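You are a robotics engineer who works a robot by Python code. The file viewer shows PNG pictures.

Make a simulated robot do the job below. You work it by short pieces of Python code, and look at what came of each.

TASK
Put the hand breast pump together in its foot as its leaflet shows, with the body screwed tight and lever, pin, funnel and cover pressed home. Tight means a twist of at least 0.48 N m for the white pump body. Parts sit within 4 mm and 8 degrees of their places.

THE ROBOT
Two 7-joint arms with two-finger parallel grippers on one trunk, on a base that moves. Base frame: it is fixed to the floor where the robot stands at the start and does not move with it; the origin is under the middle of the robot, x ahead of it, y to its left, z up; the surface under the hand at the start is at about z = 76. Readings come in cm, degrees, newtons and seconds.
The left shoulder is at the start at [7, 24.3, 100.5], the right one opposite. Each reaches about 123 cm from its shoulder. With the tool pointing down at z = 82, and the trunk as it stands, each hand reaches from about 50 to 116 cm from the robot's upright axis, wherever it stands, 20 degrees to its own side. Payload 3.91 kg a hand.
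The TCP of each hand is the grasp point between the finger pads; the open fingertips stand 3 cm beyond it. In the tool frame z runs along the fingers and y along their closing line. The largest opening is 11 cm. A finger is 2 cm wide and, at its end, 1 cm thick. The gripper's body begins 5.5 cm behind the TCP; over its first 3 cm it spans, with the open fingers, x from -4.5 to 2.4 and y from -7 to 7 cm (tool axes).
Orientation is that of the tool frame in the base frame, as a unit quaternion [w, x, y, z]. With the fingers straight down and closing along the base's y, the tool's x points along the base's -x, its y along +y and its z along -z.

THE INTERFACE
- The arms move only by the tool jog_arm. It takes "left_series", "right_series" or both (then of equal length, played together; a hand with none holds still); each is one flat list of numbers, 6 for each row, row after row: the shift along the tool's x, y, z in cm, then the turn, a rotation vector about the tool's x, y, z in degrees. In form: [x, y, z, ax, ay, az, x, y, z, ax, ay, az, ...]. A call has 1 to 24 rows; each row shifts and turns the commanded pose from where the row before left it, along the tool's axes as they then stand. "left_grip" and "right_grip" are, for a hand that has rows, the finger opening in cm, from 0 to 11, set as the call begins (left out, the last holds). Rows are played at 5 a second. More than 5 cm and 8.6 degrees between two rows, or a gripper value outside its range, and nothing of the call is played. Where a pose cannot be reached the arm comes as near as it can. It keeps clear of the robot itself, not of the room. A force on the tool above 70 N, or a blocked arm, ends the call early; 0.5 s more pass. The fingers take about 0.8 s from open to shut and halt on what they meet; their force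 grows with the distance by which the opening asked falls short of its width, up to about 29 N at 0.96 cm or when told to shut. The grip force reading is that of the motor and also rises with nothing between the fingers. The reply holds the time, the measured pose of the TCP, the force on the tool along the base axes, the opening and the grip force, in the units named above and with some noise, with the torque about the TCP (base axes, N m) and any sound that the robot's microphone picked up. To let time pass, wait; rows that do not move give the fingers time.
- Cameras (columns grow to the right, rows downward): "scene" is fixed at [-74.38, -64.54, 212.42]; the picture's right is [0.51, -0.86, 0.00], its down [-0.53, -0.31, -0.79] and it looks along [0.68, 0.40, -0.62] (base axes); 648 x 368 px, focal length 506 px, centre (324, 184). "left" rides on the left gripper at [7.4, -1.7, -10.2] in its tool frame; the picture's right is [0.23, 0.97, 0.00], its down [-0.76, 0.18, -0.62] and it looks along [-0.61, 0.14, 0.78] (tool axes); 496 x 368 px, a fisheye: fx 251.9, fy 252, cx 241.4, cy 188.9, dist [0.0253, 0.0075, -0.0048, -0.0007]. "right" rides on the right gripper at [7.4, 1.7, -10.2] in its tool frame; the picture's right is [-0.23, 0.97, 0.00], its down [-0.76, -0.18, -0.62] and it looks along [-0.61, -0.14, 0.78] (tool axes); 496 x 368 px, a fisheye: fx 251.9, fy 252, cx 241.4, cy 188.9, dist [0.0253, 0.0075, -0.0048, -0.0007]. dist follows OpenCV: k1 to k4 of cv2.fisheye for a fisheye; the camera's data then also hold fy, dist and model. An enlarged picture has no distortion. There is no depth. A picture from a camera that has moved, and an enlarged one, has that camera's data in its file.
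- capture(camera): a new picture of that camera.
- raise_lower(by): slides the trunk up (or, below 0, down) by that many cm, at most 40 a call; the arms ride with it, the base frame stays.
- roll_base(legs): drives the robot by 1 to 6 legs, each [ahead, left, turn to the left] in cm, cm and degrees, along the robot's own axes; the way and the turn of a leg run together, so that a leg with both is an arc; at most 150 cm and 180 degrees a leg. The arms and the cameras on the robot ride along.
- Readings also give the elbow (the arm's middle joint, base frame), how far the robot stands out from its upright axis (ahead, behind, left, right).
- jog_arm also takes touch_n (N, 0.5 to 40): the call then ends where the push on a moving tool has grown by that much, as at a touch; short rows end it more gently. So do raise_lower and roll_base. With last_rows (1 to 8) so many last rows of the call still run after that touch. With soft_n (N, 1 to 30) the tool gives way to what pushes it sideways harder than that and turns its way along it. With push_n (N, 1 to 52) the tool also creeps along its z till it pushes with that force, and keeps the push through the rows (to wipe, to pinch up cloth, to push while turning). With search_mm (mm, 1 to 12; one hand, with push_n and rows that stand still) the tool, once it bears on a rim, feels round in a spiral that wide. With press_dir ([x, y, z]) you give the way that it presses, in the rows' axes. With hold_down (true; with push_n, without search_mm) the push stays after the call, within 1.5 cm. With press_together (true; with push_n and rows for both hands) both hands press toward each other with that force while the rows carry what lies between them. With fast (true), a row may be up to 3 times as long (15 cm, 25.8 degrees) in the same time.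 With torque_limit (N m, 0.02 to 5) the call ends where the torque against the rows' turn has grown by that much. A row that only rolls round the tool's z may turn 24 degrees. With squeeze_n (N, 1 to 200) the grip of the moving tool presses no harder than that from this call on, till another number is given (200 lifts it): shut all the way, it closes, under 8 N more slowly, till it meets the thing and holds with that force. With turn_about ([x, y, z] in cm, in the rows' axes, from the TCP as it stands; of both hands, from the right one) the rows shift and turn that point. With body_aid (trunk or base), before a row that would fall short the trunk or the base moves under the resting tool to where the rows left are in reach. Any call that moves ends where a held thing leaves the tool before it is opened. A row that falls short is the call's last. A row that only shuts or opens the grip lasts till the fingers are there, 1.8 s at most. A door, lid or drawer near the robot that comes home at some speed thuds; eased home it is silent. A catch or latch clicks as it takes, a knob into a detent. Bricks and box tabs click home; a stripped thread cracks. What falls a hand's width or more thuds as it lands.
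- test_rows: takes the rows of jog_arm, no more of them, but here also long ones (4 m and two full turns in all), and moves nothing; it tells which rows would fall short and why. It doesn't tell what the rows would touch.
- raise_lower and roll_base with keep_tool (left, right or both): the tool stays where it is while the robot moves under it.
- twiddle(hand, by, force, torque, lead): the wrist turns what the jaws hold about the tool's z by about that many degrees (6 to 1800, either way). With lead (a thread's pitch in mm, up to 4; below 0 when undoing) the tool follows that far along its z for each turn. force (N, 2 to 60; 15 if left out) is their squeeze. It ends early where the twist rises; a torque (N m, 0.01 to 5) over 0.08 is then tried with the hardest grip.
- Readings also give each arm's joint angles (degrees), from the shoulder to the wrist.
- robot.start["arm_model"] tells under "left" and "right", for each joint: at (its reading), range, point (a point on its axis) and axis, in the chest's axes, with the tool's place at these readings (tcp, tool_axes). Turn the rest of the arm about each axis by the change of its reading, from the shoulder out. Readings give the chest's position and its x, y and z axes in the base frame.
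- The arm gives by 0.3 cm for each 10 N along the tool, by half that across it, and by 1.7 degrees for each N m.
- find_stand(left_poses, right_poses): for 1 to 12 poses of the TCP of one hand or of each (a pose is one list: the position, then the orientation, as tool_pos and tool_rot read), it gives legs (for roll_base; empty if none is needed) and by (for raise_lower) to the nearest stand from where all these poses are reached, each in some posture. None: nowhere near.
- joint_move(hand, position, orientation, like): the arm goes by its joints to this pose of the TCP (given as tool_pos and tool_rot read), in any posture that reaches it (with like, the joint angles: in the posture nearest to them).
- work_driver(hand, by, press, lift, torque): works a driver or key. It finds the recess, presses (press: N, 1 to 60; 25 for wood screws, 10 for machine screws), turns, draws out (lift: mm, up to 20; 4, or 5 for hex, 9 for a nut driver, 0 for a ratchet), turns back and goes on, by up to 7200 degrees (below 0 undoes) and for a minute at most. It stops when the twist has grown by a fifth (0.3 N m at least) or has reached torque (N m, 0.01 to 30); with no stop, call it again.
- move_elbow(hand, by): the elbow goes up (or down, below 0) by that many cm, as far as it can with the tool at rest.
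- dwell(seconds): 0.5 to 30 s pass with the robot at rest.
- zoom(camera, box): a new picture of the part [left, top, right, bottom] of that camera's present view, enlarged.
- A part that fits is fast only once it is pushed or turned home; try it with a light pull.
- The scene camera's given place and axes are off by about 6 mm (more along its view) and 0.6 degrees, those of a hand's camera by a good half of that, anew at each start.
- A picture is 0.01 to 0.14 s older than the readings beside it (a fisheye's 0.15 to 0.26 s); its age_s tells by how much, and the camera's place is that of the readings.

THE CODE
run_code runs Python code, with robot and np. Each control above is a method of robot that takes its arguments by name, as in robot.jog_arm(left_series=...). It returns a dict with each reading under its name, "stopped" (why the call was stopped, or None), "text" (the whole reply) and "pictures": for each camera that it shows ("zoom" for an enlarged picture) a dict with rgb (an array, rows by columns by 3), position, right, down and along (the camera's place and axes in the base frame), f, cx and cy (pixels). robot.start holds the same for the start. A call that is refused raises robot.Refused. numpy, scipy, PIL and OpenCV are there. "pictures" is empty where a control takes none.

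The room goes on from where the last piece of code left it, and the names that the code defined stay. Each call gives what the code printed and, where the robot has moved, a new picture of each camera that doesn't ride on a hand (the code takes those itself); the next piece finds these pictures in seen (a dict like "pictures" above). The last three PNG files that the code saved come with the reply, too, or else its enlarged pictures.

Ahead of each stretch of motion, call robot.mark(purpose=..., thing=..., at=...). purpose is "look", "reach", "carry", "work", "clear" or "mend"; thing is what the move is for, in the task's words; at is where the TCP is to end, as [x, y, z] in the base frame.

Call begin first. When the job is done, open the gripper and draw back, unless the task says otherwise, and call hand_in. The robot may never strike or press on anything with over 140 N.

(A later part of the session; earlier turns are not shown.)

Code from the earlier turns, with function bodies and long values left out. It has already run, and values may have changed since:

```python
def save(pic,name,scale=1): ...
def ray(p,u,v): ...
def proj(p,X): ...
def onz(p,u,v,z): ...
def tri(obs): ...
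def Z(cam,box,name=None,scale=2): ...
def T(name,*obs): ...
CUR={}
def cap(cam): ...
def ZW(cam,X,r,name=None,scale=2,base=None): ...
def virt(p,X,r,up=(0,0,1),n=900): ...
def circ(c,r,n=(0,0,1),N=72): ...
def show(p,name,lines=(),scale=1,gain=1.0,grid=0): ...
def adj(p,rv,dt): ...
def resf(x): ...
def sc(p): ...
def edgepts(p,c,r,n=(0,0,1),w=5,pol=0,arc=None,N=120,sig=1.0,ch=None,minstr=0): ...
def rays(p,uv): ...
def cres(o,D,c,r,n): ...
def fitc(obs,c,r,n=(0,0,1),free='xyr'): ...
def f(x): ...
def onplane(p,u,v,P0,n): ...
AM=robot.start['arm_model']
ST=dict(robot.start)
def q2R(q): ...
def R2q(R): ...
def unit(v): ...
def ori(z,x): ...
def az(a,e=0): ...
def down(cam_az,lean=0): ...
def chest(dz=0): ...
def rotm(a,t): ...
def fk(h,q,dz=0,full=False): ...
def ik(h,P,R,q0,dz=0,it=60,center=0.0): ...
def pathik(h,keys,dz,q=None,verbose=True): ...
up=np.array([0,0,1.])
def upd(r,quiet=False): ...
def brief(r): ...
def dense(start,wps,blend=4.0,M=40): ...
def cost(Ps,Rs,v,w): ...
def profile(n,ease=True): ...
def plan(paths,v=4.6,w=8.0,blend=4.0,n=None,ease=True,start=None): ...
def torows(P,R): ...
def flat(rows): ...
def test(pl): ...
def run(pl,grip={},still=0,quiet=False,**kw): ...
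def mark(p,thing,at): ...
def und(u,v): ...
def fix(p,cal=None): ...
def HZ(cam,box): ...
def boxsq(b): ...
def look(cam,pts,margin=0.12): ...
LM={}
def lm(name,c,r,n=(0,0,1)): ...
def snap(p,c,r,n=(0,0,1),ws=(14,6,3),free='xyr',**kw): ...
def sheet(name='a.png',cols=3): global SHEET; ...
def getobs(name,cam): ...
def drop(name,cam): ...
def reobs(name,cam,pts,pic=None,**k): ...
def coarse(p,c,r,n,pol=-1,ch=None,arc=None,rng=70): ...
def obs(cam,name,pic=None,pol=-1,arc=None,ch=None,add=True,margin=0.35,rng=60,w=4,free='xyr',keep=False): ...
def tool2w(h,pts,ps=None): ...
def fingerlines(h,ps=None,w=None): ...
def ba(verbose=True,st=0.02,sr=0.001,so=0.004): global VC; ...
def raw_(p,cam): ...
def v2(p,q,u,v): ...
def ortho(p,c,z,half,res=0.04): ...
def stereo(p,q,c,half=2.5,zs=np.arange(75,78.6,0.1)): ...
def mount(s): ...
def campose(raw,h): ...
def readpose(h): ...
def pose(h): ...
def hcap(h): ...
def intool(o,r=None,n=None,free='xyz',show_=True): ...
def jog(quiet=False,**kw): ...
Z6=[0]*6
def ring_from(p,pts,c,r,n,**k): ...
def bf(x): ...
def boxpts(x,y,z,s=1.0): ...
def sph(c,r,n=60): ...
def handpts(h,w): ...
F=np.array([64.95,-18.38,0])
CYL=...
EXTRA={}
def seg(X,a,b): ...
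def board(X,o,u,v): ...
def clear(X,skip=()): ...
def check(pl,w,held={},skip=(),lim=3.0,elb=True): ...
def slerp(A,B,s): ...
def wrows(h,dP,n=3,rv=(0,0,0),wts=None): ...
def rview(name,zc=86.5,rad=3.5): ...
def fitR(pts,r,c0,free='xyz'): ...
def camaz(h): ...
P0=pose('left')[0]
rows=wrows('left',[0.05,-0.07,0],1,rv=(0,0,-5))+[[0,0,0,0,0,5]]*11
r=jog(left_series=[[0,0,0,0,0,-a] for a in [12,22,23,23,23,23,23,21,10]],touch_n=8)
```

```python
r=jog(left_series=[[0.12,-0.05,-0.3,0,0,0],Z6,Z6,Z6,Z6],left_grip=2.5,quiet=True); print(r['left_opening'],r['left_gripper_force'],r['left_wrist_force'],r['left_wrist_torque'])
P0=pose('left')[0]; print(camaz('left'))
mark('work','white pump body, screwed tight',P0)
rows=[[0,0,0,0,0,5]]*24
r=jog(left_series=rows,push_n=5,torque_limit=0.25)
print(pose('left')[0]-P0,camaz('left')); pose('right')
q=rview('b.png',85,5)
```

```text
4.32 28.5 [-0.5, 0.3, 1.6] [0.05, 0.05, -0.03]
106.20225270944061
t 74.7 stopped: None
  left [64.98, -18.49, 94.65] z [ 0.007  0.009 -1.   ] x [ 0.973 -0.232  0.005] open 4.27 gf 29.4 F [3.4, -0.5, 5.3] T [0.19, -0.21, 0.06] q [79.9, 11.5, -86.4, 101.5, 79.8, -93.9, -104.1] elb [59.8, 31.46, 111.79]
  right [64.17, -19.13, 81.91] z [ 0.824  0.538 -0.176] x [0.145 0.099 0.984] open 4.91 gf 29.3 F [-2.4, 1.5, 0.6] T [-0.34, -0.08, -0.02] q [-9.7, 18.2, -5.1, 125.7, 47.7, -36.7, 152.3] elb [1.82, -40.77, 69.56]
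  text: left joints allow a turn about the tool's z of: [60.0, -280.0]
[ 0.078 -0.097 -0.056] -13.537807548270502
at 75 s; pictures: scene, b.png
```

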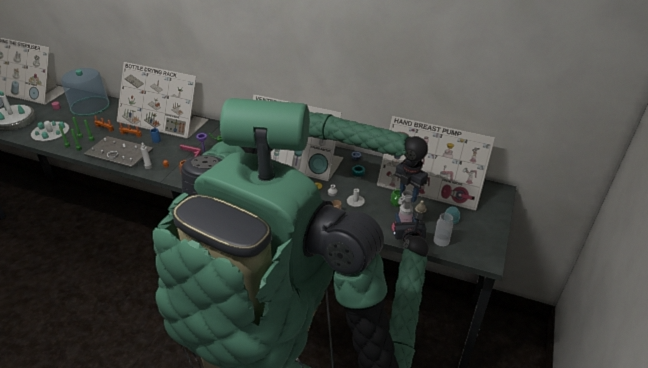

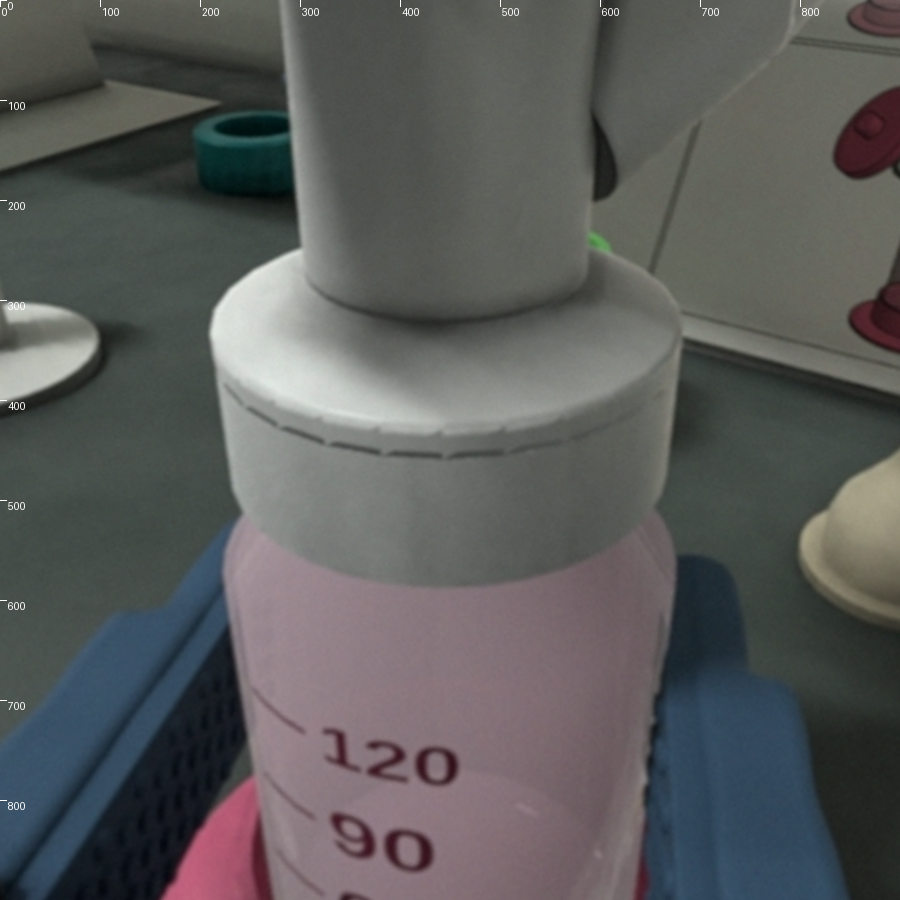

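```python
P0=pose('left')[0]
rows=wrows('left',[0.08,-0.03,0],1,rv=(0,0,-5))+[[0,0,0,0,0,5]]*11
r=jog(left_series=rows,push_n=5,torque_limit=0.25)
print(pose('left')[0]-P0,camaz('left')); pose('right')
q=rview('b.png',85,5)
```

```text
t 77.5 stopped: None
  left [64.93, -18.57, 94.55] z [ 0.015  0.006 -1.   ] x [ 0.28  -0.96  -0.002] open 4.27 gf 28.6 F [3.0, -1.7, 5.4] T [0.24, -0.24, 0.04] q [81.9, 11.6, -88.7, 101.7, 81.0, -91.5, -163.9] elb [60.27, 31.59, 113.21]
  right [64.2, -19.12, 81.91] z [ 0.826  0.536 -0.176] x [0.146 0.099 0.984] open 4.91 gf 28.9 F [-2.1, 3.1, 1.2] T [-0.35, -0.01, 0.0] q [-9.7, 18.1, -5.1, 125.6, 47.5, -36.8, 152.4] elb [1.82, -40.77, 69.56]
  text: left joints allow a turn about the tool's z of: [0.0, -340.0]
[ 0.088 -0.106 -0.148] -73.90101015611424
at 78 s; pictures: scene, b.png
```

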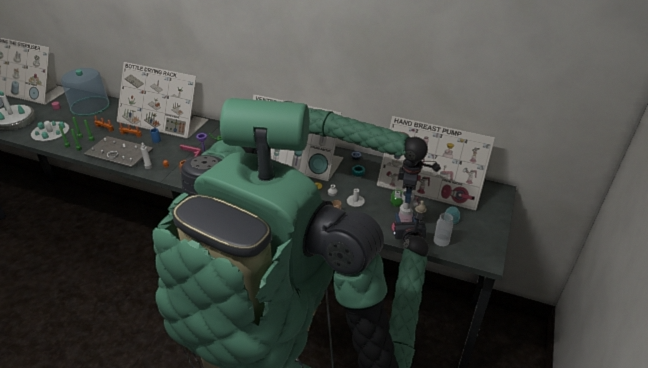

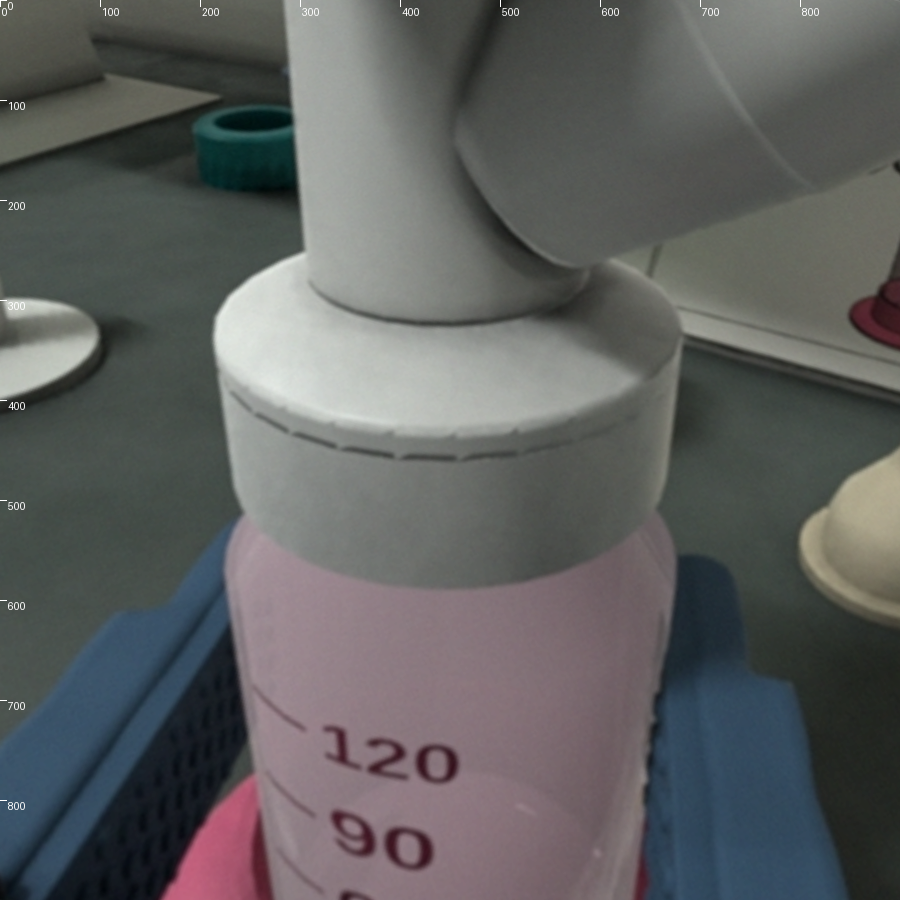

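```python
mark('work','white pump body, new grip to turn on',pose('left')[0])
r=jog(left_series=[Z6],left_grip=11,quiet=True)
print(r['left_opening'],r['left_wrist_force'])
assert r['left_opening']>10.5
r=jog(left_series=[[0,0,0,0,0,-a] for a in [12,22,23,23,23,23,23,21,10]],touch_n=8)
pose('left'); pose('right')
lm('cupP',[65,-18.45,93.55],2.187); c=intool(obs('left','cupP',add=False,rng=30),free='xyzn'); sheet()
```

```text
10.99 [-0.1, 0.4, 0.0]
t 81.0 stopped: None
  left [65.1, -18.44, 94.31] z [-0.002  0.001 -1.   ] x [-0.277  0.961  0.002] open 10.99 gf 0.0 F [0.0, 0.8, -0.1] T [0.03, -0.04, -0.02] q [74.4, 11.2, -80.6, 101.7, 75.8, -98.8, 14.1] elb [58.97, 31.23, 106.95]
  right [64.24, -19.15, 81.91] z [ 0.826  0.537 -0.171] x [0.145 0.09  0.985] open 4.91 gf 29.0 F [0.7, -0.4, 0.2] T [-0.01, 0.04, -0.01] q [-9.7, 18.2, -5.1, 125.5, 48.2, -36.4, 152.3] elb [1.82, -40.77, 69.56]
  text: left joints allow a turn about the tool's z of: [180.0, -160.0]
cupP         l c [ 64.946 -18.508  93.55 ] r 2.184 e 0.0037 n 114 d [-0.054 -0.058  0.   ]
cupP in tool [ 0.03  -0.117  0.688] n [-0.002 -0.008 -1.   ] r 2.187 e 0.0016 | world [ 64.95  -18.522  93.53 ] [-0.007 -0.003  1.   ]
at 81 s; pictures: scene, a.png
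```

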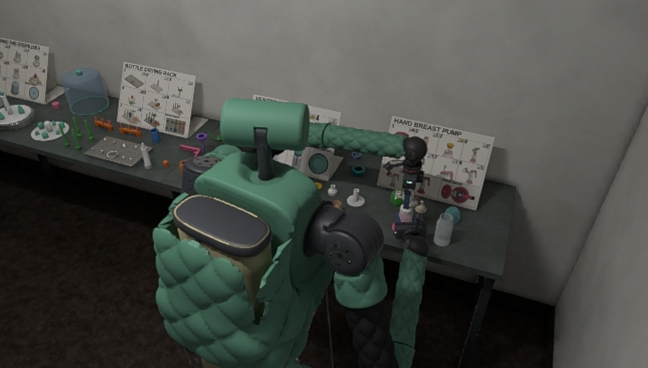

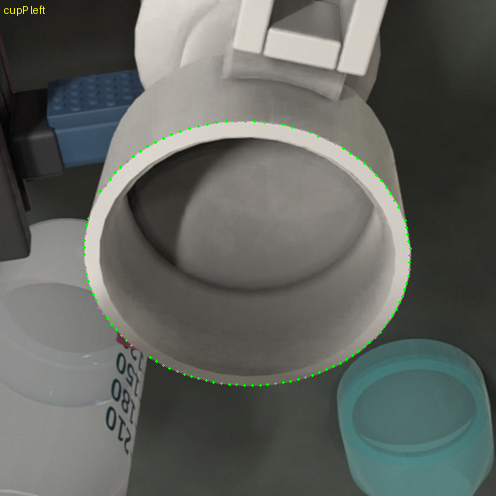

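```python
r=jog(left_series=[[0.03,-0.11,0,0,0,0],Z6,Z6,Z6,Z6],left_grip=2.5,quiet=True); print(r['left_opening'],r['left_gripper_force'],r['left_wrist_force'],r['left_wrist_torque'])
P0=pose('left')[0]; print(camaz('left'))
mark('work','white pump body, screwed tight',P0)
rows=[[0,0,0,0,0,5]]*24
r=jog(left_series=rows,push_n=5,torque_limit=0.25)
print(pose('left')[0]-P0,camaz('left')); pose('right')
q=rview('b.png',85,5)
```

```text
4.3 29.2 [0.0, 0.6, 2.0] [0.07, 0.01, 0.08]
106.19993371059817
t 84.4 stopped: stopped in row 7 (left hand): the torque grew by the amount asked; the commanded pose is now the measured one
  left [64.99, -18.44, 94.45] z [-0.001  0.007 -1.   ] x [0.211 0.977 0.007] open 4.3 gf 29.0 F [0.0, -0.5, 0.6] T [0.01, 0.07, -0.17] q [76.0, 11.2, -82.3, 101.5, 77.1, -97.6, -13.8] elb [59.24, 31.14, 108.17]
  right [64.28, -19.13, 82.05] z [ 0.828  0.534 -0.171] x [0.145 0.09  0.985] open 4.91 gf 28.9 F [-0.6, -1.3, -0.4] T [0.07, -0.08, 0.18] q [-9.7, 18.0, -5.0, 125.6, 47.8, -36.6, 152.4] elb [1.8, -40.84, 69.66]
  text: left joints allow a turn about the tool's z of: [160.0, -190.0] | stopped in row 7 (left hand): the torque grew by the amount asked; the commanded pose is now the measured one
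[-0.22   0.132 -0.083] 77.84888037209821
at 84 s; pictures: scene, b.png
```

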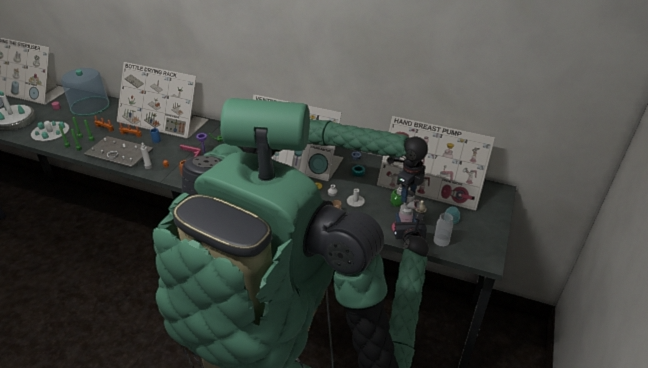

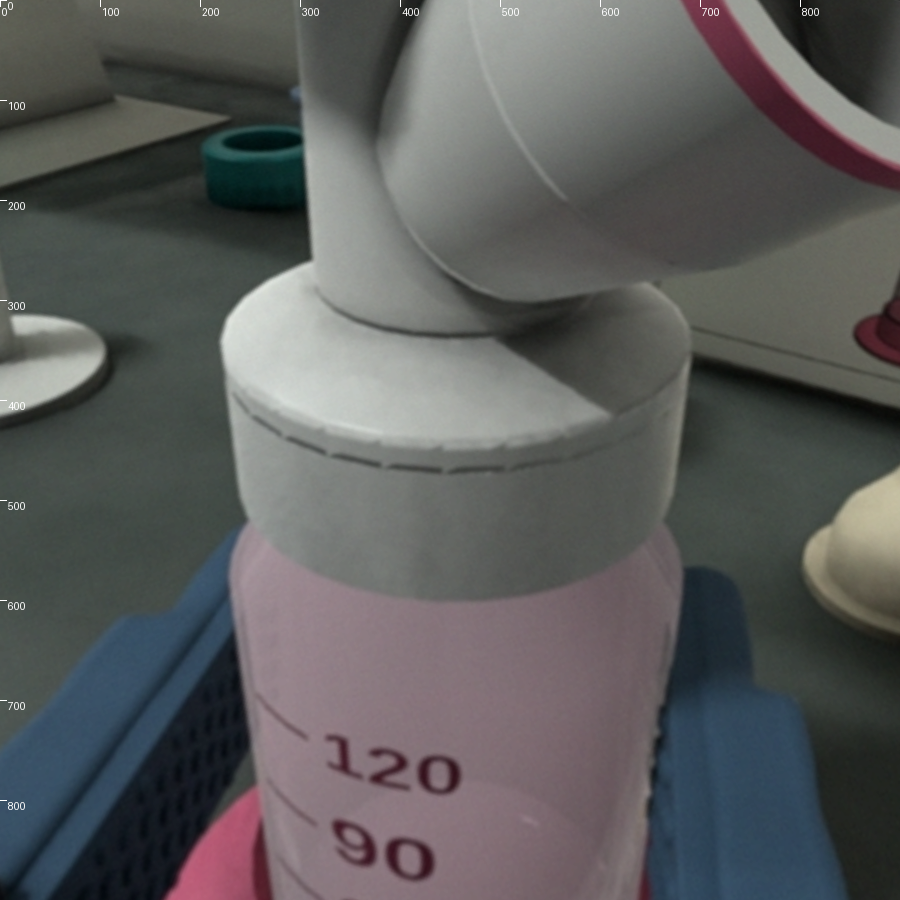

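```python
def tight(d,n):
    r=jog(left_series=[[0,0,0,0,0,d/n]]*n+[Z6]*2,torque_limit=0.9,quiet=True)
    print(r['stopped'],'az %.2f'%camaz('left'),'TL',r['left_wrist_torque'],'TR',r['right_wrist_torque'],'F',r['left_wrist_force'],[l for l in r['text'].split('\n') if 'mean' in l or 'sound' in l or 'heard' in l]); return r
r=tight(3,3)
```

```text
None az 75.45 TL [0.05, 0.0, 0.19] TR [-0.1, 0.02, -0.19] F [0.1, -0.9, 1.6] ['left_mean force: [-0.26, -0.47, 1.65]', 'right_mean force: [-0.54, 1.04, -0.45]']
at 86 s; pictures: scene
```

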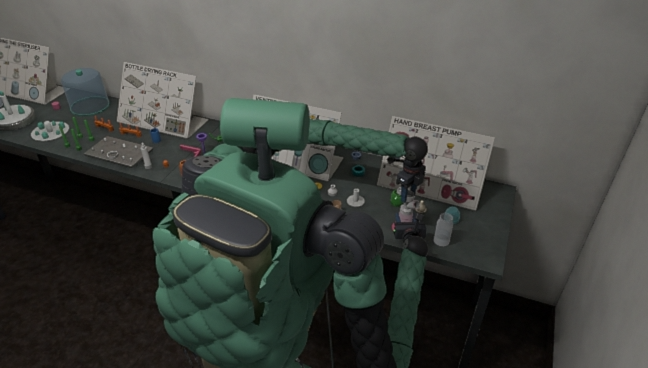

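```python
for i in range(8):
    t=r['left_wrist_torque'][2]
    if t>=0.58 or r['stopped']: break
    d=float(np.clip((0.64-t)/0.09,1.5,4.5)); r=tight(d,3)
pose('right'); q=rview('b.png',85,5)
```

```text
None az 71.09 TL [0.02, 0.0, 0.2] TR [-0.09, -0.21, -0.22] F [1.7, -1.3, 1.7] ['left_mean force: [1.32, -0.77, 1.73]', 'right_mean force: [-1.14, 0.84, -0.07]']
None az 66.49 TL [-0.02, 0.05, 0.36] TR [-0.2, -0.07, -0.27] F [1.3, -1.7, 3.2] ['left_mean force: [0.49, -1.49, 1.81]', 'right_mean force: [-1.26, 1.65, 0.18]']
None az 63.49 TL [0.0, -0.31, 0.4] TR [-0.12, 0.08, -0.34] F [1.8, -1.0, 0.1] ['left_mean force: [1.97, -1.44, 0.35]', 'right_mean force: [-1.87, 1.01, -0.03]']
None az 60.83 TL [0.14, -0.26, 0.38] TR [-0.28, -0.03, -0.38] F [2.9, -1.4, 1.5] ['left_mean force: [2.41, -1.06, 1.77]', 'right_mean force: [-2.01, 1.3, -0.21]']
None az 58.20 TL [0.1, -0.29, 0.39] TR [-0.16, 0.0, -0.38] F [2.4, -0.9, 2.2] ['left_mean force: [2.53, -0.62, 1.96]', 'right_mean force: [-1.89, 0.72, -0.1]']
None az 55.59 TL [0.19, -0.18, 0.44] TR [-0.2, 0.01, -0.45] F [0.9, -0.7, 2.5] ['left_mean force: [1.68, 0.01, 1.96]', 'right_mean force: [-1.84, 0.73, -0.23]']
None az 53.23 TL [0.06, -0.15, 0.51] TR [-0.24, -0.09, -0.51] F [2.6, -1.2, 0.5] ['left_mean force: [2.08, -1.79, 0.02]', 'right_mean force: [-1.99, 2.12, -0.22]']
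None az 51.74 TL [0.05, -0.22, 0.46] TR [-0.34, 0.15, -0.48] F [1.5, -2.6, 0.8] ['left_mean force: [1.63, -2.39, 0.78]', 'right_mean force: [-0.89, 1.91, 0.38]']
at 94 s; pictures: scene, b.png
```

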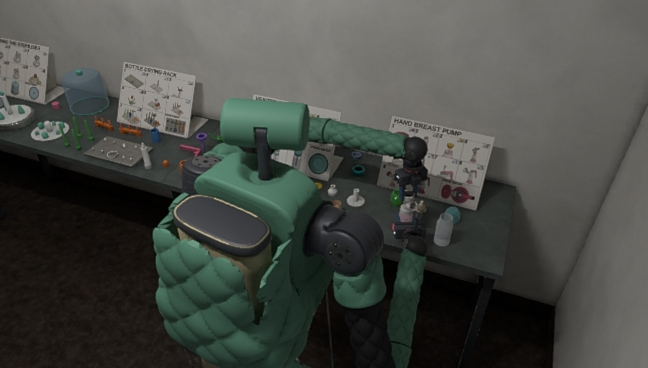

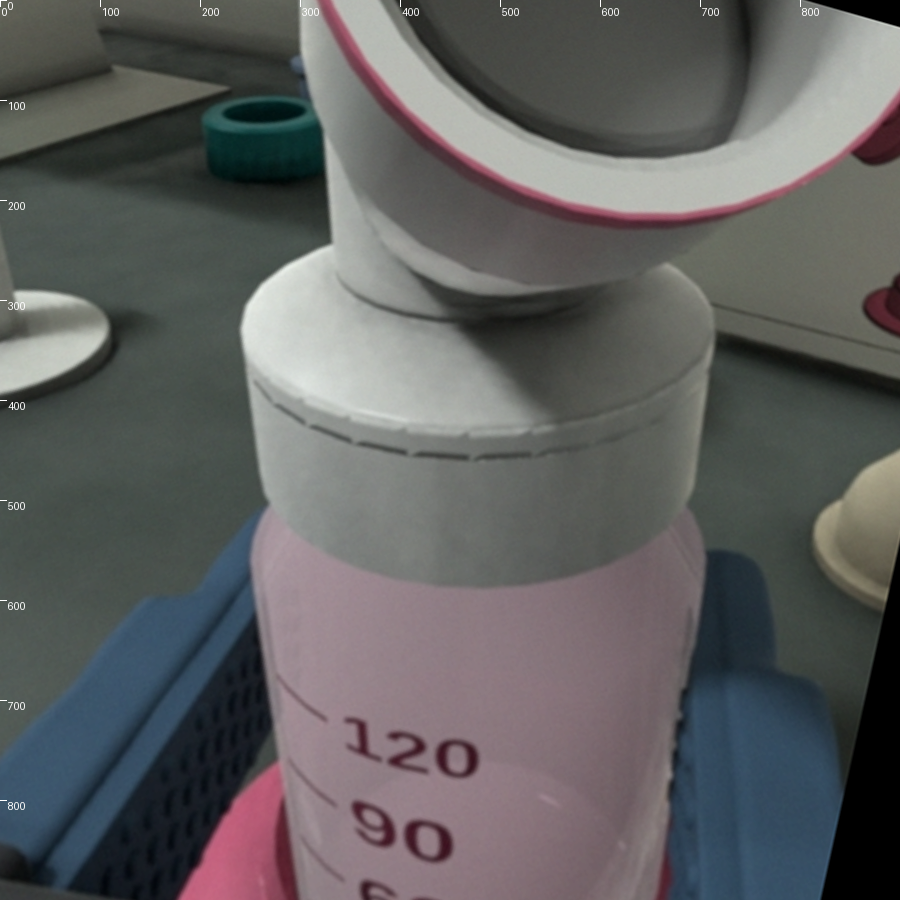

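```python
r=tight(11,5)
pose('right'); q=rview('b.png',85,5); save(hcap('left'),'a.png',2)
```

```text
None az 41.14 TL [-0.09, -0.4, 0.7] TR [-0.23, 0.09, -0.64] F [2.8, -1.7, 0.5] ['left_mean force: [2.01, -2.56, 0.25]', 'right_mean force: [-1.95, 3.07, 0.59]']
at 96 s; pictures: scene, b.png, a.png
```

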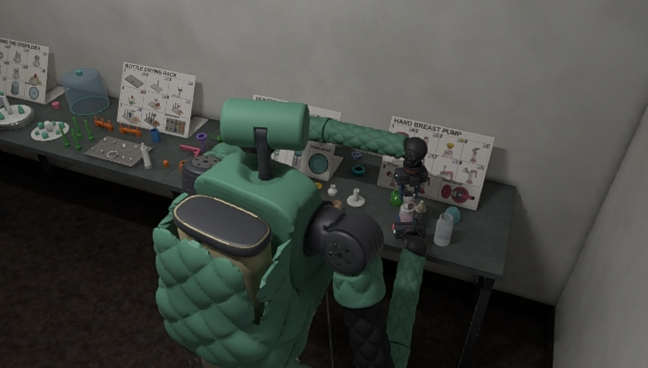

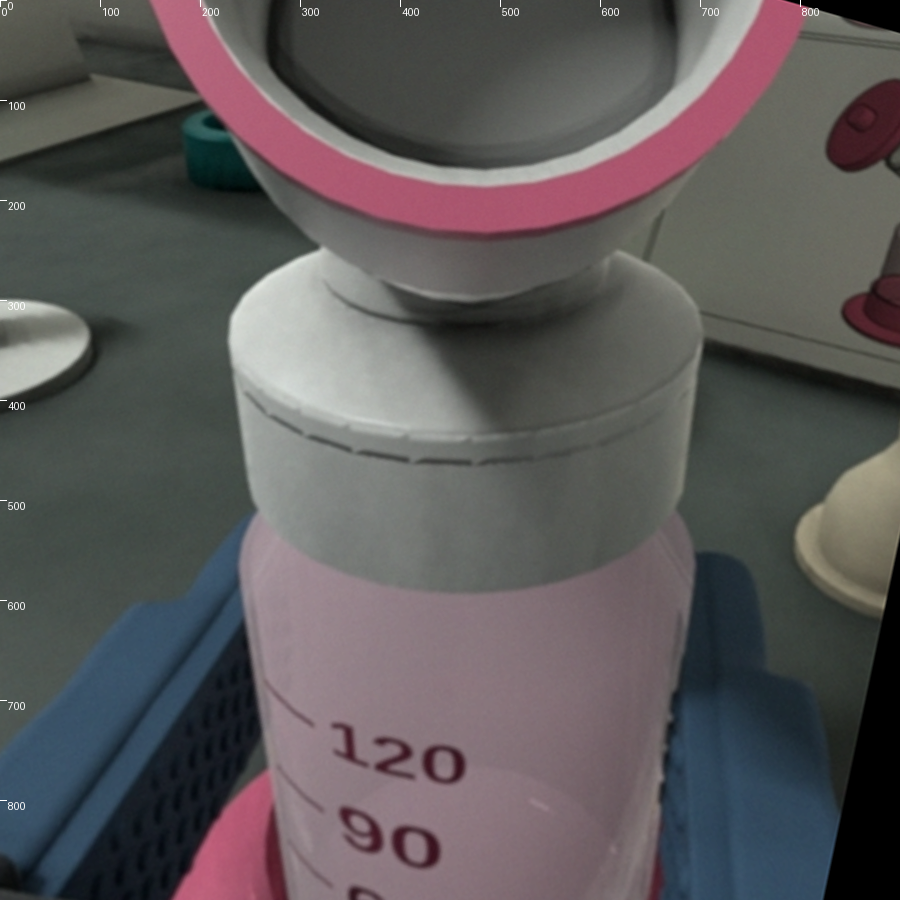

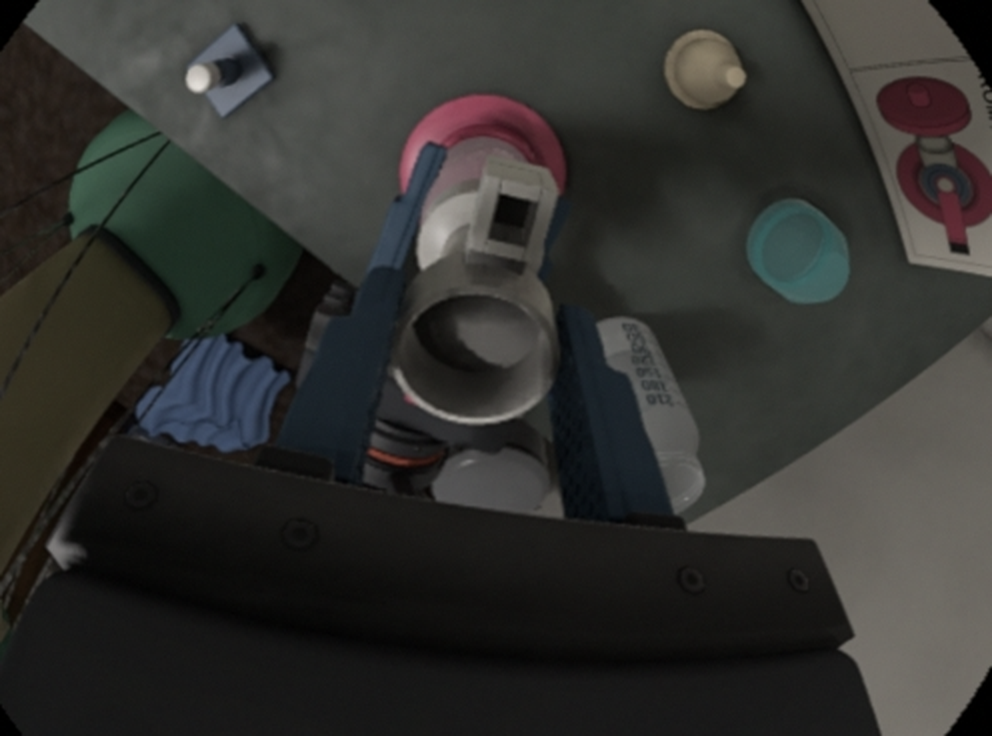

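```python
OFF={h:readpose(h)[0]-fk(h,ST[h+'_joint angles'])[0] for h in ('left','right')}; print(OFF)
def armpts(P,R,el):
    wr=P-19*R[:,2]; return np.vstack([sph(wr+(el-wr)*t,4.5+2.3*t,30) for t in np.linspace(0.1,1,9)])
def postures(h,P,R,N=60,seed=0):
    rg=np.array(AM[h]['range']); rs=np.random.RandomState(seed); out=[]
    for i in range(N):
        q0=rg[:,0]+rs.rand(7)*(rg[:,1]-rg[:,0]); q0[0]=rs.uniform(0,130); q0[1]=rs.uniform(0,90); q0[2]=rs.uniform(-130,10); q0[3]=rs.uniform(50,120)
        q,ep,er,pts=ik(h,np.array(P)-OFF[h],R,q0,it=50)
        if ep<0.1 and er<0.3:
            el=pts[3]+OFF[h]; m=np.min(np.minimum(q-rg[:,0],rg[:,1]-q)); c=clear(armpts(np.array(P,float),R,el)); k=min(c,key=c.get)
            out.append((q,el,m,k,c[k]))
    return out
def scan(nm,h,P,R,w=5,skip=(),top=5):
    P=np.array(P,float); print('==',nm,h)
    for k,v in handpts(h,w).items():
        c=clear(P+v@R.T,skip); kk=min(c,key=c.get)
        if c[kk]<3: print('   hand',k,kk,round(c[kk],1))
    o=[x for x in postures(h,P,R) if x[2]>6]
    o.sort(key=lambda x:x[1][2]); last=None
    for x in o:
        key=(round(x[1][2]/7),x[0][5]>0)
        if key!=last: print('   q',np.round(x[0]).astype(int),'elb',np.round(x[1]),'margin %.0f'%x[2],x[3],'%.1f'%x[4])
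        last=key
D=LM['dia']['c']; print(D)
for ca,ln in ((200,-15),(215,-25),(235,-30)):
    R=down(ca,ln); scan(f'dia {ca} {ln}','left',D+[0,0,-0.1]-R[:,2]*2.3,R,6)
R=down(205,-15); scan('dia','right',D+[0,0,-0.1]-R[:,2]*2.3,R,6)
```

```text
{'left': array([ 0.784,  0.122, -0.647]), 'right': array([ 0.529,  0.02 , -0.618])}
[97.066 19.41  78.088]
== dia 200 -15 left
   hand finger table 0.8
   hand body wall 1.8
   hand wrist midleaf 2.3
   q [  40   -3   -4   75   -6 -101   23] elb [45. 22. 81.] margin 14 table 0.0
   q [ 49  20 -41  75  32 -95  49] elb [49. 41. 89.] margin 20 midleaf -0.2
   q [ 57  27 -57  75  45 -88  57] elb [51. 46. 95.] margin 27 midleaf -0.4
   q [  59   28  -62   75 -132   86 -121] elb [51. 47. 97.] margin 29 midleaf -0.3
   q [ 64  30 -70  75  54 -83  62] elb [ 52.  48. 100.] margin 32 midleaf -0.4
   q [  65   30  -72   75 -125   82 -117] elb [ 52.  48. 101.] margin 33 midleaf -0.4
   q [  67   30  -76   75 -123   80 -116] elb [ 53.  48. 103.] margin 35 midleaf -0.3
   q [ 68  31 -77  75  58 -79  64] elb [ 53.  49. 103.] margin 36 midleaf -0.3
   q [  79   31  -97   75 -110   70 -111] elb [ 55.  49. 111.] margin 45 midleaf -0.2
   q [  86   30 -108   75   77  -64   71] elb [ 56.  48. 116.] margin 39 midleaf -0.3
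   q [  89   29 -113   75 -100   61 -108] elb [ 57.  47. 118.] margin 34 midleaf -0.1
   q [  90   28 -116   75   82  -60   72] elb [ 57.  47. 119.] margin 31 midleaf -0.1
   q [  91   28 -118   75  -96   58 -108] elb [ 57.  46. 120.] margin 29 midleaf 0.0
   q [  97   24 -130   75   92  -51   72] elb [ 58.  44. 125.] margin 17 midleaf 0.1
== dia 215 -25 left
   hand finger table 0.7
   hand body wall 1.6
   q [ 37  -3  -6  78 -15 -96  38] elb [43. 20. 80.] margin 19 table 0.0
   q [ 40   7 -21  78   0 -97  50] elb [45. 30. 81.] margin 18 table 0.0
   q [ 50  22 -48  78  25 -93  69] elb [49. 42. 90.] margin 22 midleaf 0.7
   q [  57   26  -61   78 -146   89 -104] elb [50. 45. 95.] margin 18 midleaf 0.7
   q [ 59  27 -64  78  37 -88  78] elb [51. 46. 96.] margin 27 midleaf 0.7
   q [  61   28  -68   78 -141   87 -100] elb [51. 47. 98.] margin 23 midleaf 0.8
   q [  66   30  -77   78 -135   83  -96] elb [ 53.  48. 102.] margin 29 midleaf 0.9
   q [ 67  30 -78  78  46 -82  84] elb [ 53.  48. 102.] margin 33 midleaf 0.9
   q [  79   30  -98   78 -123   74  -89] elb [ 55.  48. 111.] margin 41 midleaf 1.2
   q [  89   28 -114   77 -113   65  -84] elb [ 57.  46. 118.] margin 33 midleaf 1.9
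   q [  92   26 -120   78   70  -62   97] elb [ 58.  45. 120.] margin 27 midleaf 2.0
   q [ 101   19 -138   78   83  -50  100] elb [ 59.  39. 128.] margin 9 midleaf 2.7
== dia 235 -30 left
   hand finger table 0.6
   hand body wall 0.4
   hand cam pumpleaf 1.9
   q [ 38  -6  -7  74 -27 -98  57] elb [44. 18. 81.] margin 17 table 0.0
   q [ 56  22 -59  74  26 -98  93] elb [52. 41. 94.] margin 17 midleaf 1.5
   q [  57   22  -60   74 -153   98  -86] elb [52. 42. 94.] margin 11 midleaf 1.5
   q [  63   25  -71   74 -145   94  -81] elb [53. 44. 99.] margin 19 midleaf 1.3
   q [ 65  25 -74  74  38 -93 100] elb [ 54.  44. 100.] margin 22 midleaf 1.2
   q [ 67  26 -79  74  41 -91 103] elb [ 54.  44. 102.] margin 24 midleaf 1.2
   q [  68   26  -79   74 -139   91  -77] elb [ 54.  44. 102.] margin 24 midleaf 1.2
   q [ 69  26 -82  74  44 -90 104] elb [ 55.  45. 103.] margin 25 midleaf 1.3
   q [  79   26  -98   74 -125   83  -70] elb [ 57.  45. 110.] margin 32 midleaf 1.6
   q [  86   24 -111   74 -117   77  -66] elb [ 58.  43. 116.] margin 36 midleaf 2.1
   q [  93   21 -124   74   72  -70  117] elb [ 59.  41. 121.] margin 23 midleaf 2.9
== dia right
   hand finger table 0.8
   hand body wall 1.3
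   hand wrist midleaf 2.8
   q [ 50 -17 -24  52   7 -89   5] elb [49. -7. 90.] margin 6 midleaf 4.0
   q [ 60  -6 -55  52  38 -83  20] elb [ 55. -16.  95.] margin 17 bottle 4.6
   q [  67   -2  -72   52 -126   76 -154] elb [ 58. -19. 100.] margin 18 midleaf 5.3
   q [ 68  -2 -75  52  57 -75  27] elb [ 58. -19. 101.] margin 21 midleaf 5.3
   q [ 69  -1 -75  52  57 -75  27] elb [ 58. -19. 102.] margin 22 midleaf 5.3
   q [  72   -1  -82   52 -117   72 -151] elb [ 59. -20. 104.] margin 21 midleaf 5.4
   q [ 73  -1 -84  52  65 -71  29] elb [ 59. -20. 105.] margin 22 midleaf 5.4
   q [  77   -1  -93   52 -106   67 -149] elb [ 60. -20. 108.] margin 22 midleaf 5.4
   q [  80   -1 -100   52   80  -63   32] elb [ 61. -20. 110.] margin 22 midleaf 5.4
   q [  81   -1 -102   52  -98   62 -148] elb [ 61. -20. 111.] margin 22 midleaf 5.4
   q [  82   -2 -105   52   85  -61   32] elb [ 61. -19. 112.] margin 21 midleaf 5.4
   q [  83   -2 -107   52  -94   60 -148] elb [ 61. -19. 113.] margin 21 midleaf 5.4
   q [  85   -2 -110   52   90  -58   32] elb [ 61. -19. 114.] margin 21 midleaf 5.3
   q [  89   -4 -121   52  101  -53   32] elb [ 61. -17. 118.] margin 19 midleaf 5.2
at 96 s; pictures: none, as the robot has not moved
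```

```python
CT=93.45
def setpump(PA,lever=False,funnel=False):
    c=np.array([F[0],F[1],0]); e=az(PA); n=az(PA,35); pm=c+e*4.064+[0,0,CT-2.677]
    CYL['bottle']=(F[0],F[1],2.6,86.4); CYL['body']=(F[0],F[1],2.35,CT+0.3)
    EXTRA['port']=(pm-n*4,pm-n*0.9,1.9); EXTRA['socket']=(c-e*3.9+[0,0,CT-1.3],c-e*3.9+[0,0,CT-0.7],1.2)
    for k in ('lever1','lever2','fun'): EXTRA.pop(k,None)
    if lever: EXTRA['lever1']=(c+[0,0,CT+1.0],c-e*6.3+[0,0,CT+1.0],1.0); EXTRA['lever2']=(c-e*6.3+[0,0,CT+1.0],c-e*8+[0,0,CT-8.5],1.0)
    if funnel: EXTRA['fun']=(pm+n*3.2,pm+n*3.3,3.7)
    return c,e,n,pm
for PA in (150,170):
    c,e,n,pm=setpump(PA)
    zt=az(PA+90); 
    scan(f'lever camtop {PA}','left',c-e*7.5+[0,0,CT+1.3-7.5]-zt*2.2,ori(zt,up),3)
    scan(f'lever cambelow {PA}','left',c-e*7.1+[0,0,CT+1.3-4.5]-az(PA+90,-15)*2.2,ori(az(PA+90,-15),-up),3)
    scan(f'funnel cambelow {PA}','left',pm+n*(4.6+1.8),ori(-n,-up),7)
```

```text
== lever camtop 150 left
   hand finger bottle 2.0
   hand body green 0.5
   hand wrist green 1.1
   q [ 31  -5 -25  77 100 -93 107] elb [38. 18. 76.] margin 18 table 0.0
   q [ 31  -5 -25  77 -80  93 -73] elb [38. 18. 76.] margin 18 table 0.0
   q [ 32  -3 -28  77 103 -90 107] elb [39. 20. 77.] margin 20 table 0.0
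   q [ 33  -1 -32  77 -73  87 -74] elb [40. 22. 77.] margin 22 table 0.0
   q [ 40   7 -46  77 -59  77 -79] elb [44. 29. 81.] margin 30 table 0.0
   q [ 50  14 -64  77 138 -67  93] elb [49. 34. 87.] margin 26 wtube 1.6
   q [ 52  15 -67  77 -38  66 -89] elb [50. 35. 89.] margin 38 wtube 2.0
   q [ 52  15 -67  77 142 -66  91] elb [50. 35. 89.] margin 22 wtube 2.0
   q [ 55  16 -72  77 -33  64 -92] elb [52. 36. 91.] margin 39 wtube 2.7
   q [  62   18  -84   77  -20   61 -100] elb [54. 37. 96.] margin 41 wtube 3.9
   q [  70   18  -96   77   -7   59 -109] elb [ 57.  37. 102.] margin 41 pumpleaf 5.0
   q [  79   15 -112   77   12   59 -121] elb [ 60.  35. 109.] margin 35 pumpleaf 5.2
   q [  85   12 -122   77 -156  -61   52] elb [ 61.  33. 114.] margin 8 pumpleaf 5.4
   q [  88   11 -126   77 -151  -63   49] elb [ 61.  31. 116.] margin 13 pumpleaf 5.5
== lever cambelow 150 left
   hand finger socket -0.1
   hand cam green 1.4
   q [  30  -13  -16   83 -102  107  113] elb [37. 11. 77.] margin 8 glass 0.0
   q [  33   -7  -23   83   85 -100  -66] elb [39. 16. 77.] margin 15 table 0.0
   q [ 41   6 -41  83 -77  83 113] elb [45. 27. 81.] margin 29 table 0.0
   q [ 42   7 -43  83 104 -82 -67] elb [46. 28. 82.] margin 30 table 0.0
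   q [ 42   7 -44  83 -74  81 113] elb [46. 29. 82.] margin 30 table 0.0
   q [ 45  10 -48  83 109 -78 -68] elb [47. 31. 84.] margin 33 table 1.1
   q [ 46  10 -50  83 -69  76 111] elb [48. 31. 85.] margin 33 table 1.8
   q [ 53  15 -62  83 -59  68 107] elb [51. 35. 90.] margin 38 blue 4.7
   q [ 54  16 -64  83 124 -67 -74] elb [52. 36. 91.] margin 39 blue 4.8
   q [ 57  17 -68  83 -52  64 104] elb [53. 37. 93.] margin 40 blue 4.9
   q [ 58  17 -69  83 129 -64 -77] elb [53. 37. 93.] margin 35 blue 5.1
   q [ 60  18 -73  83 132 -62 -78] elb [54. 38. 95.] margin 32 blue 6.0
   q [ 64  19 -80  83 -41  58  98] elb [55. 38. 99.] margin 42 blue 8.8
   q [ 68  20 -85  83 145 -56 -86] elb [ 56.  39. 101.] margin 19 pumpleaf 9.8
   q [ 70  20 -88  83 -31  55  92] elb [ 57.  39. 103.] margin 43 pumpleaf 9.8
   q [  79   19 -101   83  -15   51   81] elb [ 59.  38. 110.] margin 42 pumpleaf 10.1
   q [  97   11 -129   83   23   53   55] elb [ 61.  31. 125.] margin 18 pumpleaf 10.8
   q [  97   10 -130   83 -156  -53 -125] elb [ 61.  31. 125.] margin 8 pumpleaf 10.8
   q [  98   10 -131   83   26   53   53] elb [ 61.  30. 126.] margin 16 pumpleaf 10.8
== funnel cambelow 150 left
   q [  7  -8 -39 132  -9 -88   5] elb [17. 15. 68.] margin 12 table 16.8
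   q [ 33  15 -60 132   4 -89  42] elb [38. 35. 77.] margin 12 table 0.8
   q [ 40  18 -66 132   7 -89  49] elb [42. 38. 81.] margin 12 table 0.0
   q [ 56  23 -80 132  12 -86  66] elb [50. 42. 92.] margin 12 blue 2.0
   q [ 60  23 -83 132  13 -85  70] elb [52. 42. 95.] margin 12 blue 4.0
   q [ 69  24 -92 132  15 -83  79] elb [ 55.  43. 102.] margin 12 blue 11.1
   q [  85   21 -106  132   18  -78   95] elb [ 59.  41. 115.] margin 12 port 21.7
   q [  93   19 -113  132   19  -75  103] elb [ 60.  38. 122.] margin 12 port 21.8
   q [ 106   12 -124  132   20  -70  118] elb [ 60.  32. 133.] margin 12 port 22.2
== lever camtop 170 left
   hand finger bottle 2.0
   hand body green 0.5
   hand wrist green 2.9
   q [ 22  -5 -19  89  89 -80 112] elb [31. 18. 72.] margin 18 table 0.0
   q [ 24  -1 -24  89 -87  75 -68] elb [33. 22. 72.] margin 22 table 0.0
   q [ 27   5 -32  89 -79  68 -69] elb [35. 27. 74.] margin 28 table 0.0
   q [ 28   6 -33  89 102 -66 111] elb [36. 28. 74.] margin 29 table 0.0
   q [ 29   7 -35  89 -76  65 -70] elb [36. 29. 75.] margin 30 table 0.0
   q [ 43  20 -59  89 129 -47 100] elb [44. 40. 84.] margin 35 wtube 0.8
   q [ 45  21 -62  89 -47  45 -82] elb [45. 41. 85.] margin 44 wtube 0.9
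   q [ 45  21 -63  89 134 -45  97] elb [45. 41. 85.] margin 30 wtube 0.9
   q [ 53  24 -74  89 -31  39 -93] elb [49. 43. 91.] margin 47 wtube 1.5
   q [  59   25  -83   89  -18   37 -102] elb [51. 44. 95.] margin 48 wtube 1.9
   q [  68   25  -96   89    3   36 -117] elb [ 54.  44. 102.] margin 48 wtube 2.6
   q [  78   23 -110   89   24   38 -133] elb [ 57.  42. 109.] margin 37 wtube 3.3
   q [  80   23 -113   89 -151  -39   44] elb [ 58.  42. 110.] margin 13 wtube 3.5
   q [  88   19 -125   89 -135  -44   34] elb [ 60.  39. 116.] margin 22 wtube 4.1
   q [  88   18 -126   89   47   45 -147] elb [ 60.  38. 117.] margin 21 wtube 4.2
   q [  89   17 -127   89 -131  -46   31] elb [ 60.  38. 118.] margin 20 wtube 4.3
== lever cambelow 170 left
   hand finger socket -0.1
   q [ 26  -5 -21  95  76 -86 -57] elb [34. 18. 74.] margin 18 table 0.0
   q [  23  -15  -11   95 -114   97  119] elb [31. 10. 74.] margin 8 glass 0.7
   q [ 28   0 -26  95  80 -81 -56] elb [36. 22. 74.] margin 23 table 0.0
   q [ 36  13 -42  95 -86  64 125] elb [42. 34. 79.] margin 36 table 0.0
   q [ 37  13 -43  95  95 -64 -55] elb [42. 34. 80.] margin 36 table 0.0
   q [ 37  13 -43  95 -85  63 125] elb [42. 34. 80.] margin 36 table 0.0
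   q [ 38  14 -45  95  96 -62 -55] elb [42. 35. 80.] margin 37 table 0.0
   q [ 41  17 -49  95 -80  58 124] elb [44. 37. 82.] margin 40 table 0.0
   q [ 47  21 -58  95 108 -51 -58] elb [47. 40. 87.] margin 44 blue 2.2
   q [ 54  24 -69  95 118 -43 -63] elb [50. 43. 92.] margin 46 blue 1.4
   q [ 54  24 -69  95 -62  43 117] elb [50. 43. 92.] margin 47 blue 1.4
   q [ 57  25 -72  95 122 -41 -65] elb [51. 44. 94.] margin 42 blue 2.8
   q [ 57  25 -73  95 -58  40 115] elb [51. 44. 94.] margin 48 blue 2.9
   q [ 57  25 -73  95 123 -40 -65] elb [51. 44. 94.] margin 41 blue 3.3
   q [ 58  25 -74  95 123 -40 -65] elb [51. 44. 95.] margin 41 blue 3.5
   q [ 65  27 -84  95 -44  34 107] elb [ 53.  45. 100.] margin 49 blue 8.7
   q [ 67  27 -86  95 139 -33 -75] elb [ 54.  45. 101.] margin 25 blue 9.8
   q [ 68  27 -87  95 -39  32 103] elb [ 54.  45. 102.] margin 49 wtube 10.0
   q [  78   26 -101   95  -15   28   85] elb [ 57.  45. 110.] margin 46 wtube 10.8
   q [  93   21 -122   95 -153  -29 -127] elb [ 59.  40. 121.] margin 11 wtube 12.0
   q [  94   20 -124   95   31   30   50] elb [ 59.  40. 122.] margin 23 wtube 12.1
   q [  96   19 -125   95 -146  -31 -133] elb [ 60.  39. 124.] margin 18 wtube 12.2
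   q [ 100   16 -132   95   45   34   40] elb [ 60.  37. 127.] margin 15 wtube 12.6
   q [ 100   16 -132   95 -135  -34 -140] elb [ 60.  37. 127.] margin 15 wtube 12.6
   q [ 100   16 -132   95   45   35   40] elb [ 60.  36. 127.] margin 15 wtube 12.6
   q [ 105   11 -140   95   58   41   32] elb [ 60.  32. 132.] margin 7 wtube 13.1
   q [ 105   11 -141   95 -121  -41 -149] elb [ 60.  32. 132.] margin 6 wtube 13.1
== funnel cambelow 170 left
   q [  8 -11 -48 128 -32 -93  23] elb [18. 11. 69.] margin 12 table 18.9
   q [  29    4  -62  128  -17 -104   48] elb [36. 25. 74.] margin 11 table 4.8
   q [  45   10  -74  128   -4 -107   66] elb [46. 30. 83.] margin 8 table 0.3
   q [  62   13  -87  128    9 -107   85] elb [55. 33. 95.] margin 8 funnel 8.4
   q [  71   13  -94  128   15 -105   95] elb [ 58.  33. 103.] margin 10 funnel 14.3
   q [  85   11 -105  128 -156  100  -71] elb [ 61.  31. 115.] margin 8 port 20.0
   q [ 100    5 -117  128   33  -91  125] elb [ 61.  25. 129.] margin 16 port 20.6
   q [ 109    0 -123  128   37  -85  133] elb [ 59.  21. 136.] margin 16 port 21.1
   q [ 117   -6 -128  128   40  -79  142] elb [ 56.  15. 142.] margin 16 port 21.7
   q [ 125  -13 -133  128 -138   71  -29] elb [ 52.   9. 148.] margin 10 port 22.3
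at 96 s; pictures: none, as the robot has not moved
```

```python
mark('clear','pink bottle',pose('right')[0])
r=jog(right_series=[Z6],right_grip=7.6,quiet=True); print(r['right_opening'],r['left_wrist_force'],r['left_wrist_torque'],camaz('left'))
assert r['right_opening']>7
pose('right')
mark('work','pump, turned in its foot to face the hands',pose('left')[0])
d=(camaz('left')+180)-160
wts=np.array([0.5,1,1,1,1,1,0.5]); wts/=wts.sum()
r=jog(left_series=[[0,0,0,0,0,d*w] for w in wts],right_series=[[0,0,-6.5*w,0,0,0] for w in wts],torque_limit=0.3)
pose('left'); pose('right'); save(CUR['right'],'b.png',2); save(CUR['left'],'a.png',2); print(camaz('left'))
```

```text
7.6 [-0.5, 0.3, -0.3] [0.01, 0.05, -0.01] 39.7255798783507
t 98.6 stopped: None
  left [64.93, -18.38, 94.5] z [ 0.004  0.01  -1.   ] x [ 0.941 -0.339  0.   ] open 4.3 gf 29.1 F [0.2, 0.6, -0.9] T [-0.04, -0.04, -0.04] q [80.8, 11.7, -87.5, 101.6, 80.7, -92.7, -110.3] elb [60.21, 31.51, 112.47]
  right [58.86, -22.49, 83.06] z [ 0.833  0.527 -0.169] x [0.142 0.091 0.986] open 7.6 gf 0.0 F [-0.3, 0.4, -0.5] T [-0.04, 0.01, -0.01] q [-16.7, 21.5, -1.0, 131.1, 51.3, -34.9, 151.9] elb [-4.34, -43.89, 71.59]
  text: left joints allow a turn about the tool's z of: [60.0, -290.0] | right joints allow a turn about the tool's z of: [40.0, -360.0]
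-19.779513140209385
at 99 s; pictures: scene, b.png, a.png
```

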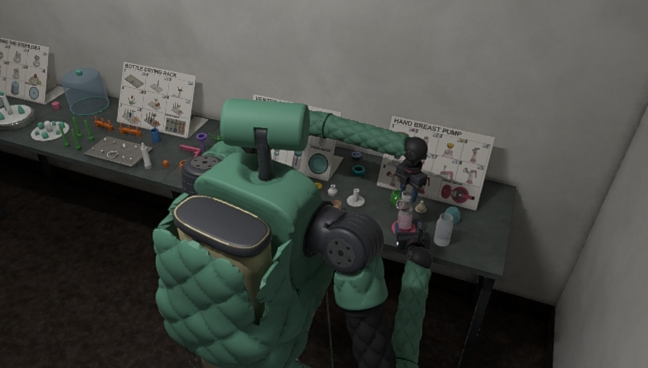

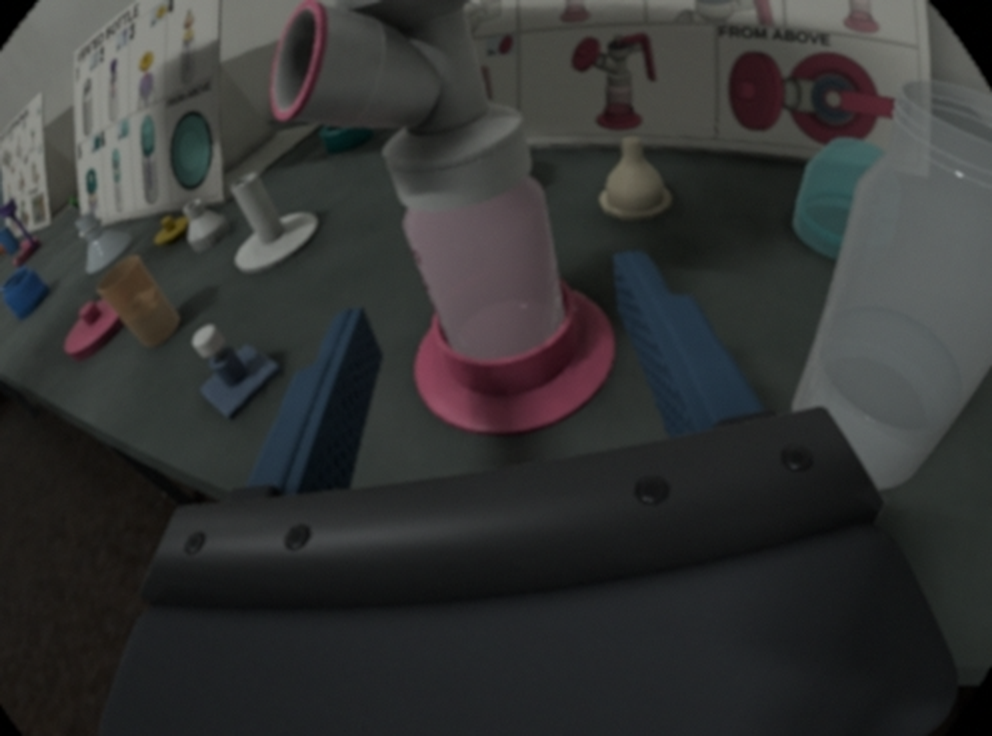

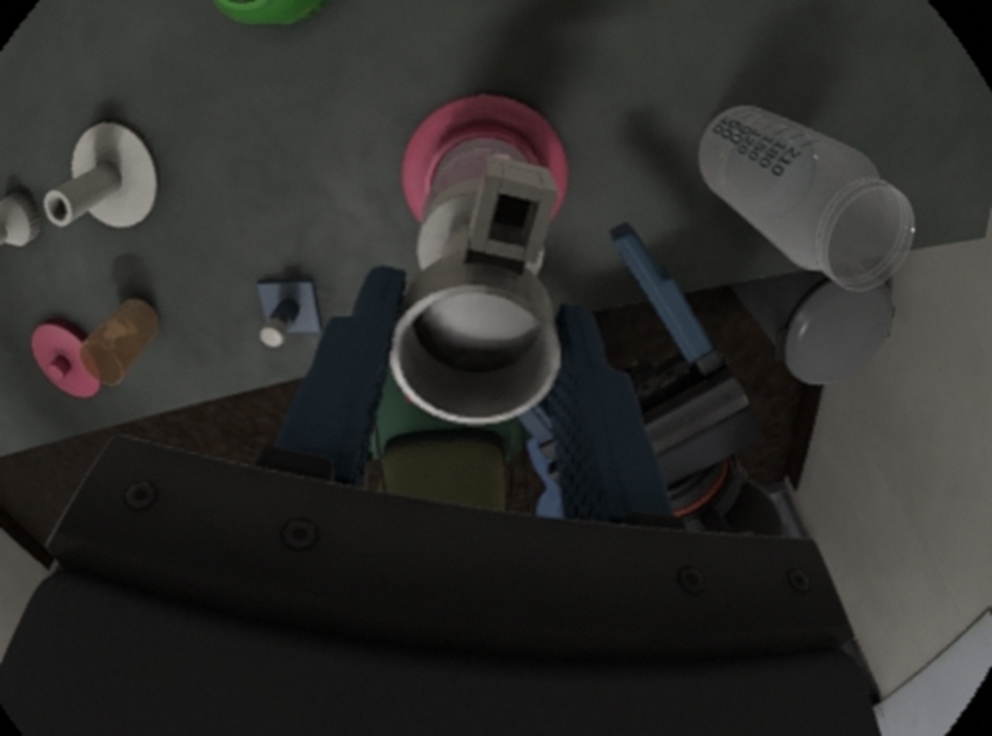

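```python
mark('clear','white pump body',pose('left')[0])
r=jog(left_series=[Z6],left_grip=6.5,quiet=True); print(r['left_opening'])
pose('left'); pose('right')
lm('cupP',[64.95,-18.45,93.5],2.187); c=intool(obs('left','cupP',add=False,rng=30,arc=[(-150,-30),(30,150)]),free='xyzn')
a=intool(obs('left','flange',ch=[1,0,0],arc=[(170,10)],rng=30,add=False)); a=intool(obs('right','flange',ch=[1,0,0],arc=[(-30,200)],rng=30,add=False))
p=look('right',np.r_[circ([58,-4.8,76.3],2.5),circ([58,-4.8,80.5],1.5)],0.1); pPin=virt(p,[58,-4.8,78.3],3); show(pPin,'b.png',gain=1.6,grid=100)
sheet()
z=HZ('right',[280,10,335,70]); show(z,'c.png',scale=2,gain=2)
```

```text
6.5
cupP         l c [ 65.03  -18.358  93.5  ] r 2.194 e 0.0009 n 64 d [0.08  0.092 0.   ]
cupP in tool [-0.083  0.004  0.788] n [-0.001 -0.01  -1.   ] r 2.187 e 0.0009 | world [ 65.05  -18.359  93.526] [0.001 0.001 1.   ]
flange       l c [ 65.139 -18.404  76.506] r 4.546 e 0.0052 n 66 d [ 0.227 -0.093  0.   ]
flange in tool [ 0.029  0.168 17.914] n [-0.002 -0.009 -1.   ] r 4.563 e 0.0053 | world [ 65.11  -18.4    76.398] [0. 0. 1.]
flange       r c [ 64.606 -18.614  76.506] r 4.587 e 0.0054 n 81 d [-0.306 -0.303  0.   ]
flange in tool [-5.236 -0.201  8.031] n [ 0.985  0.003 -0.17 ] r 4.563 e 0.0054 | world [ 64.542 -18.665  76.587] [0. 0. 1.]
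at 99 s; pictures: scene, b.png, a.png, c.png
```

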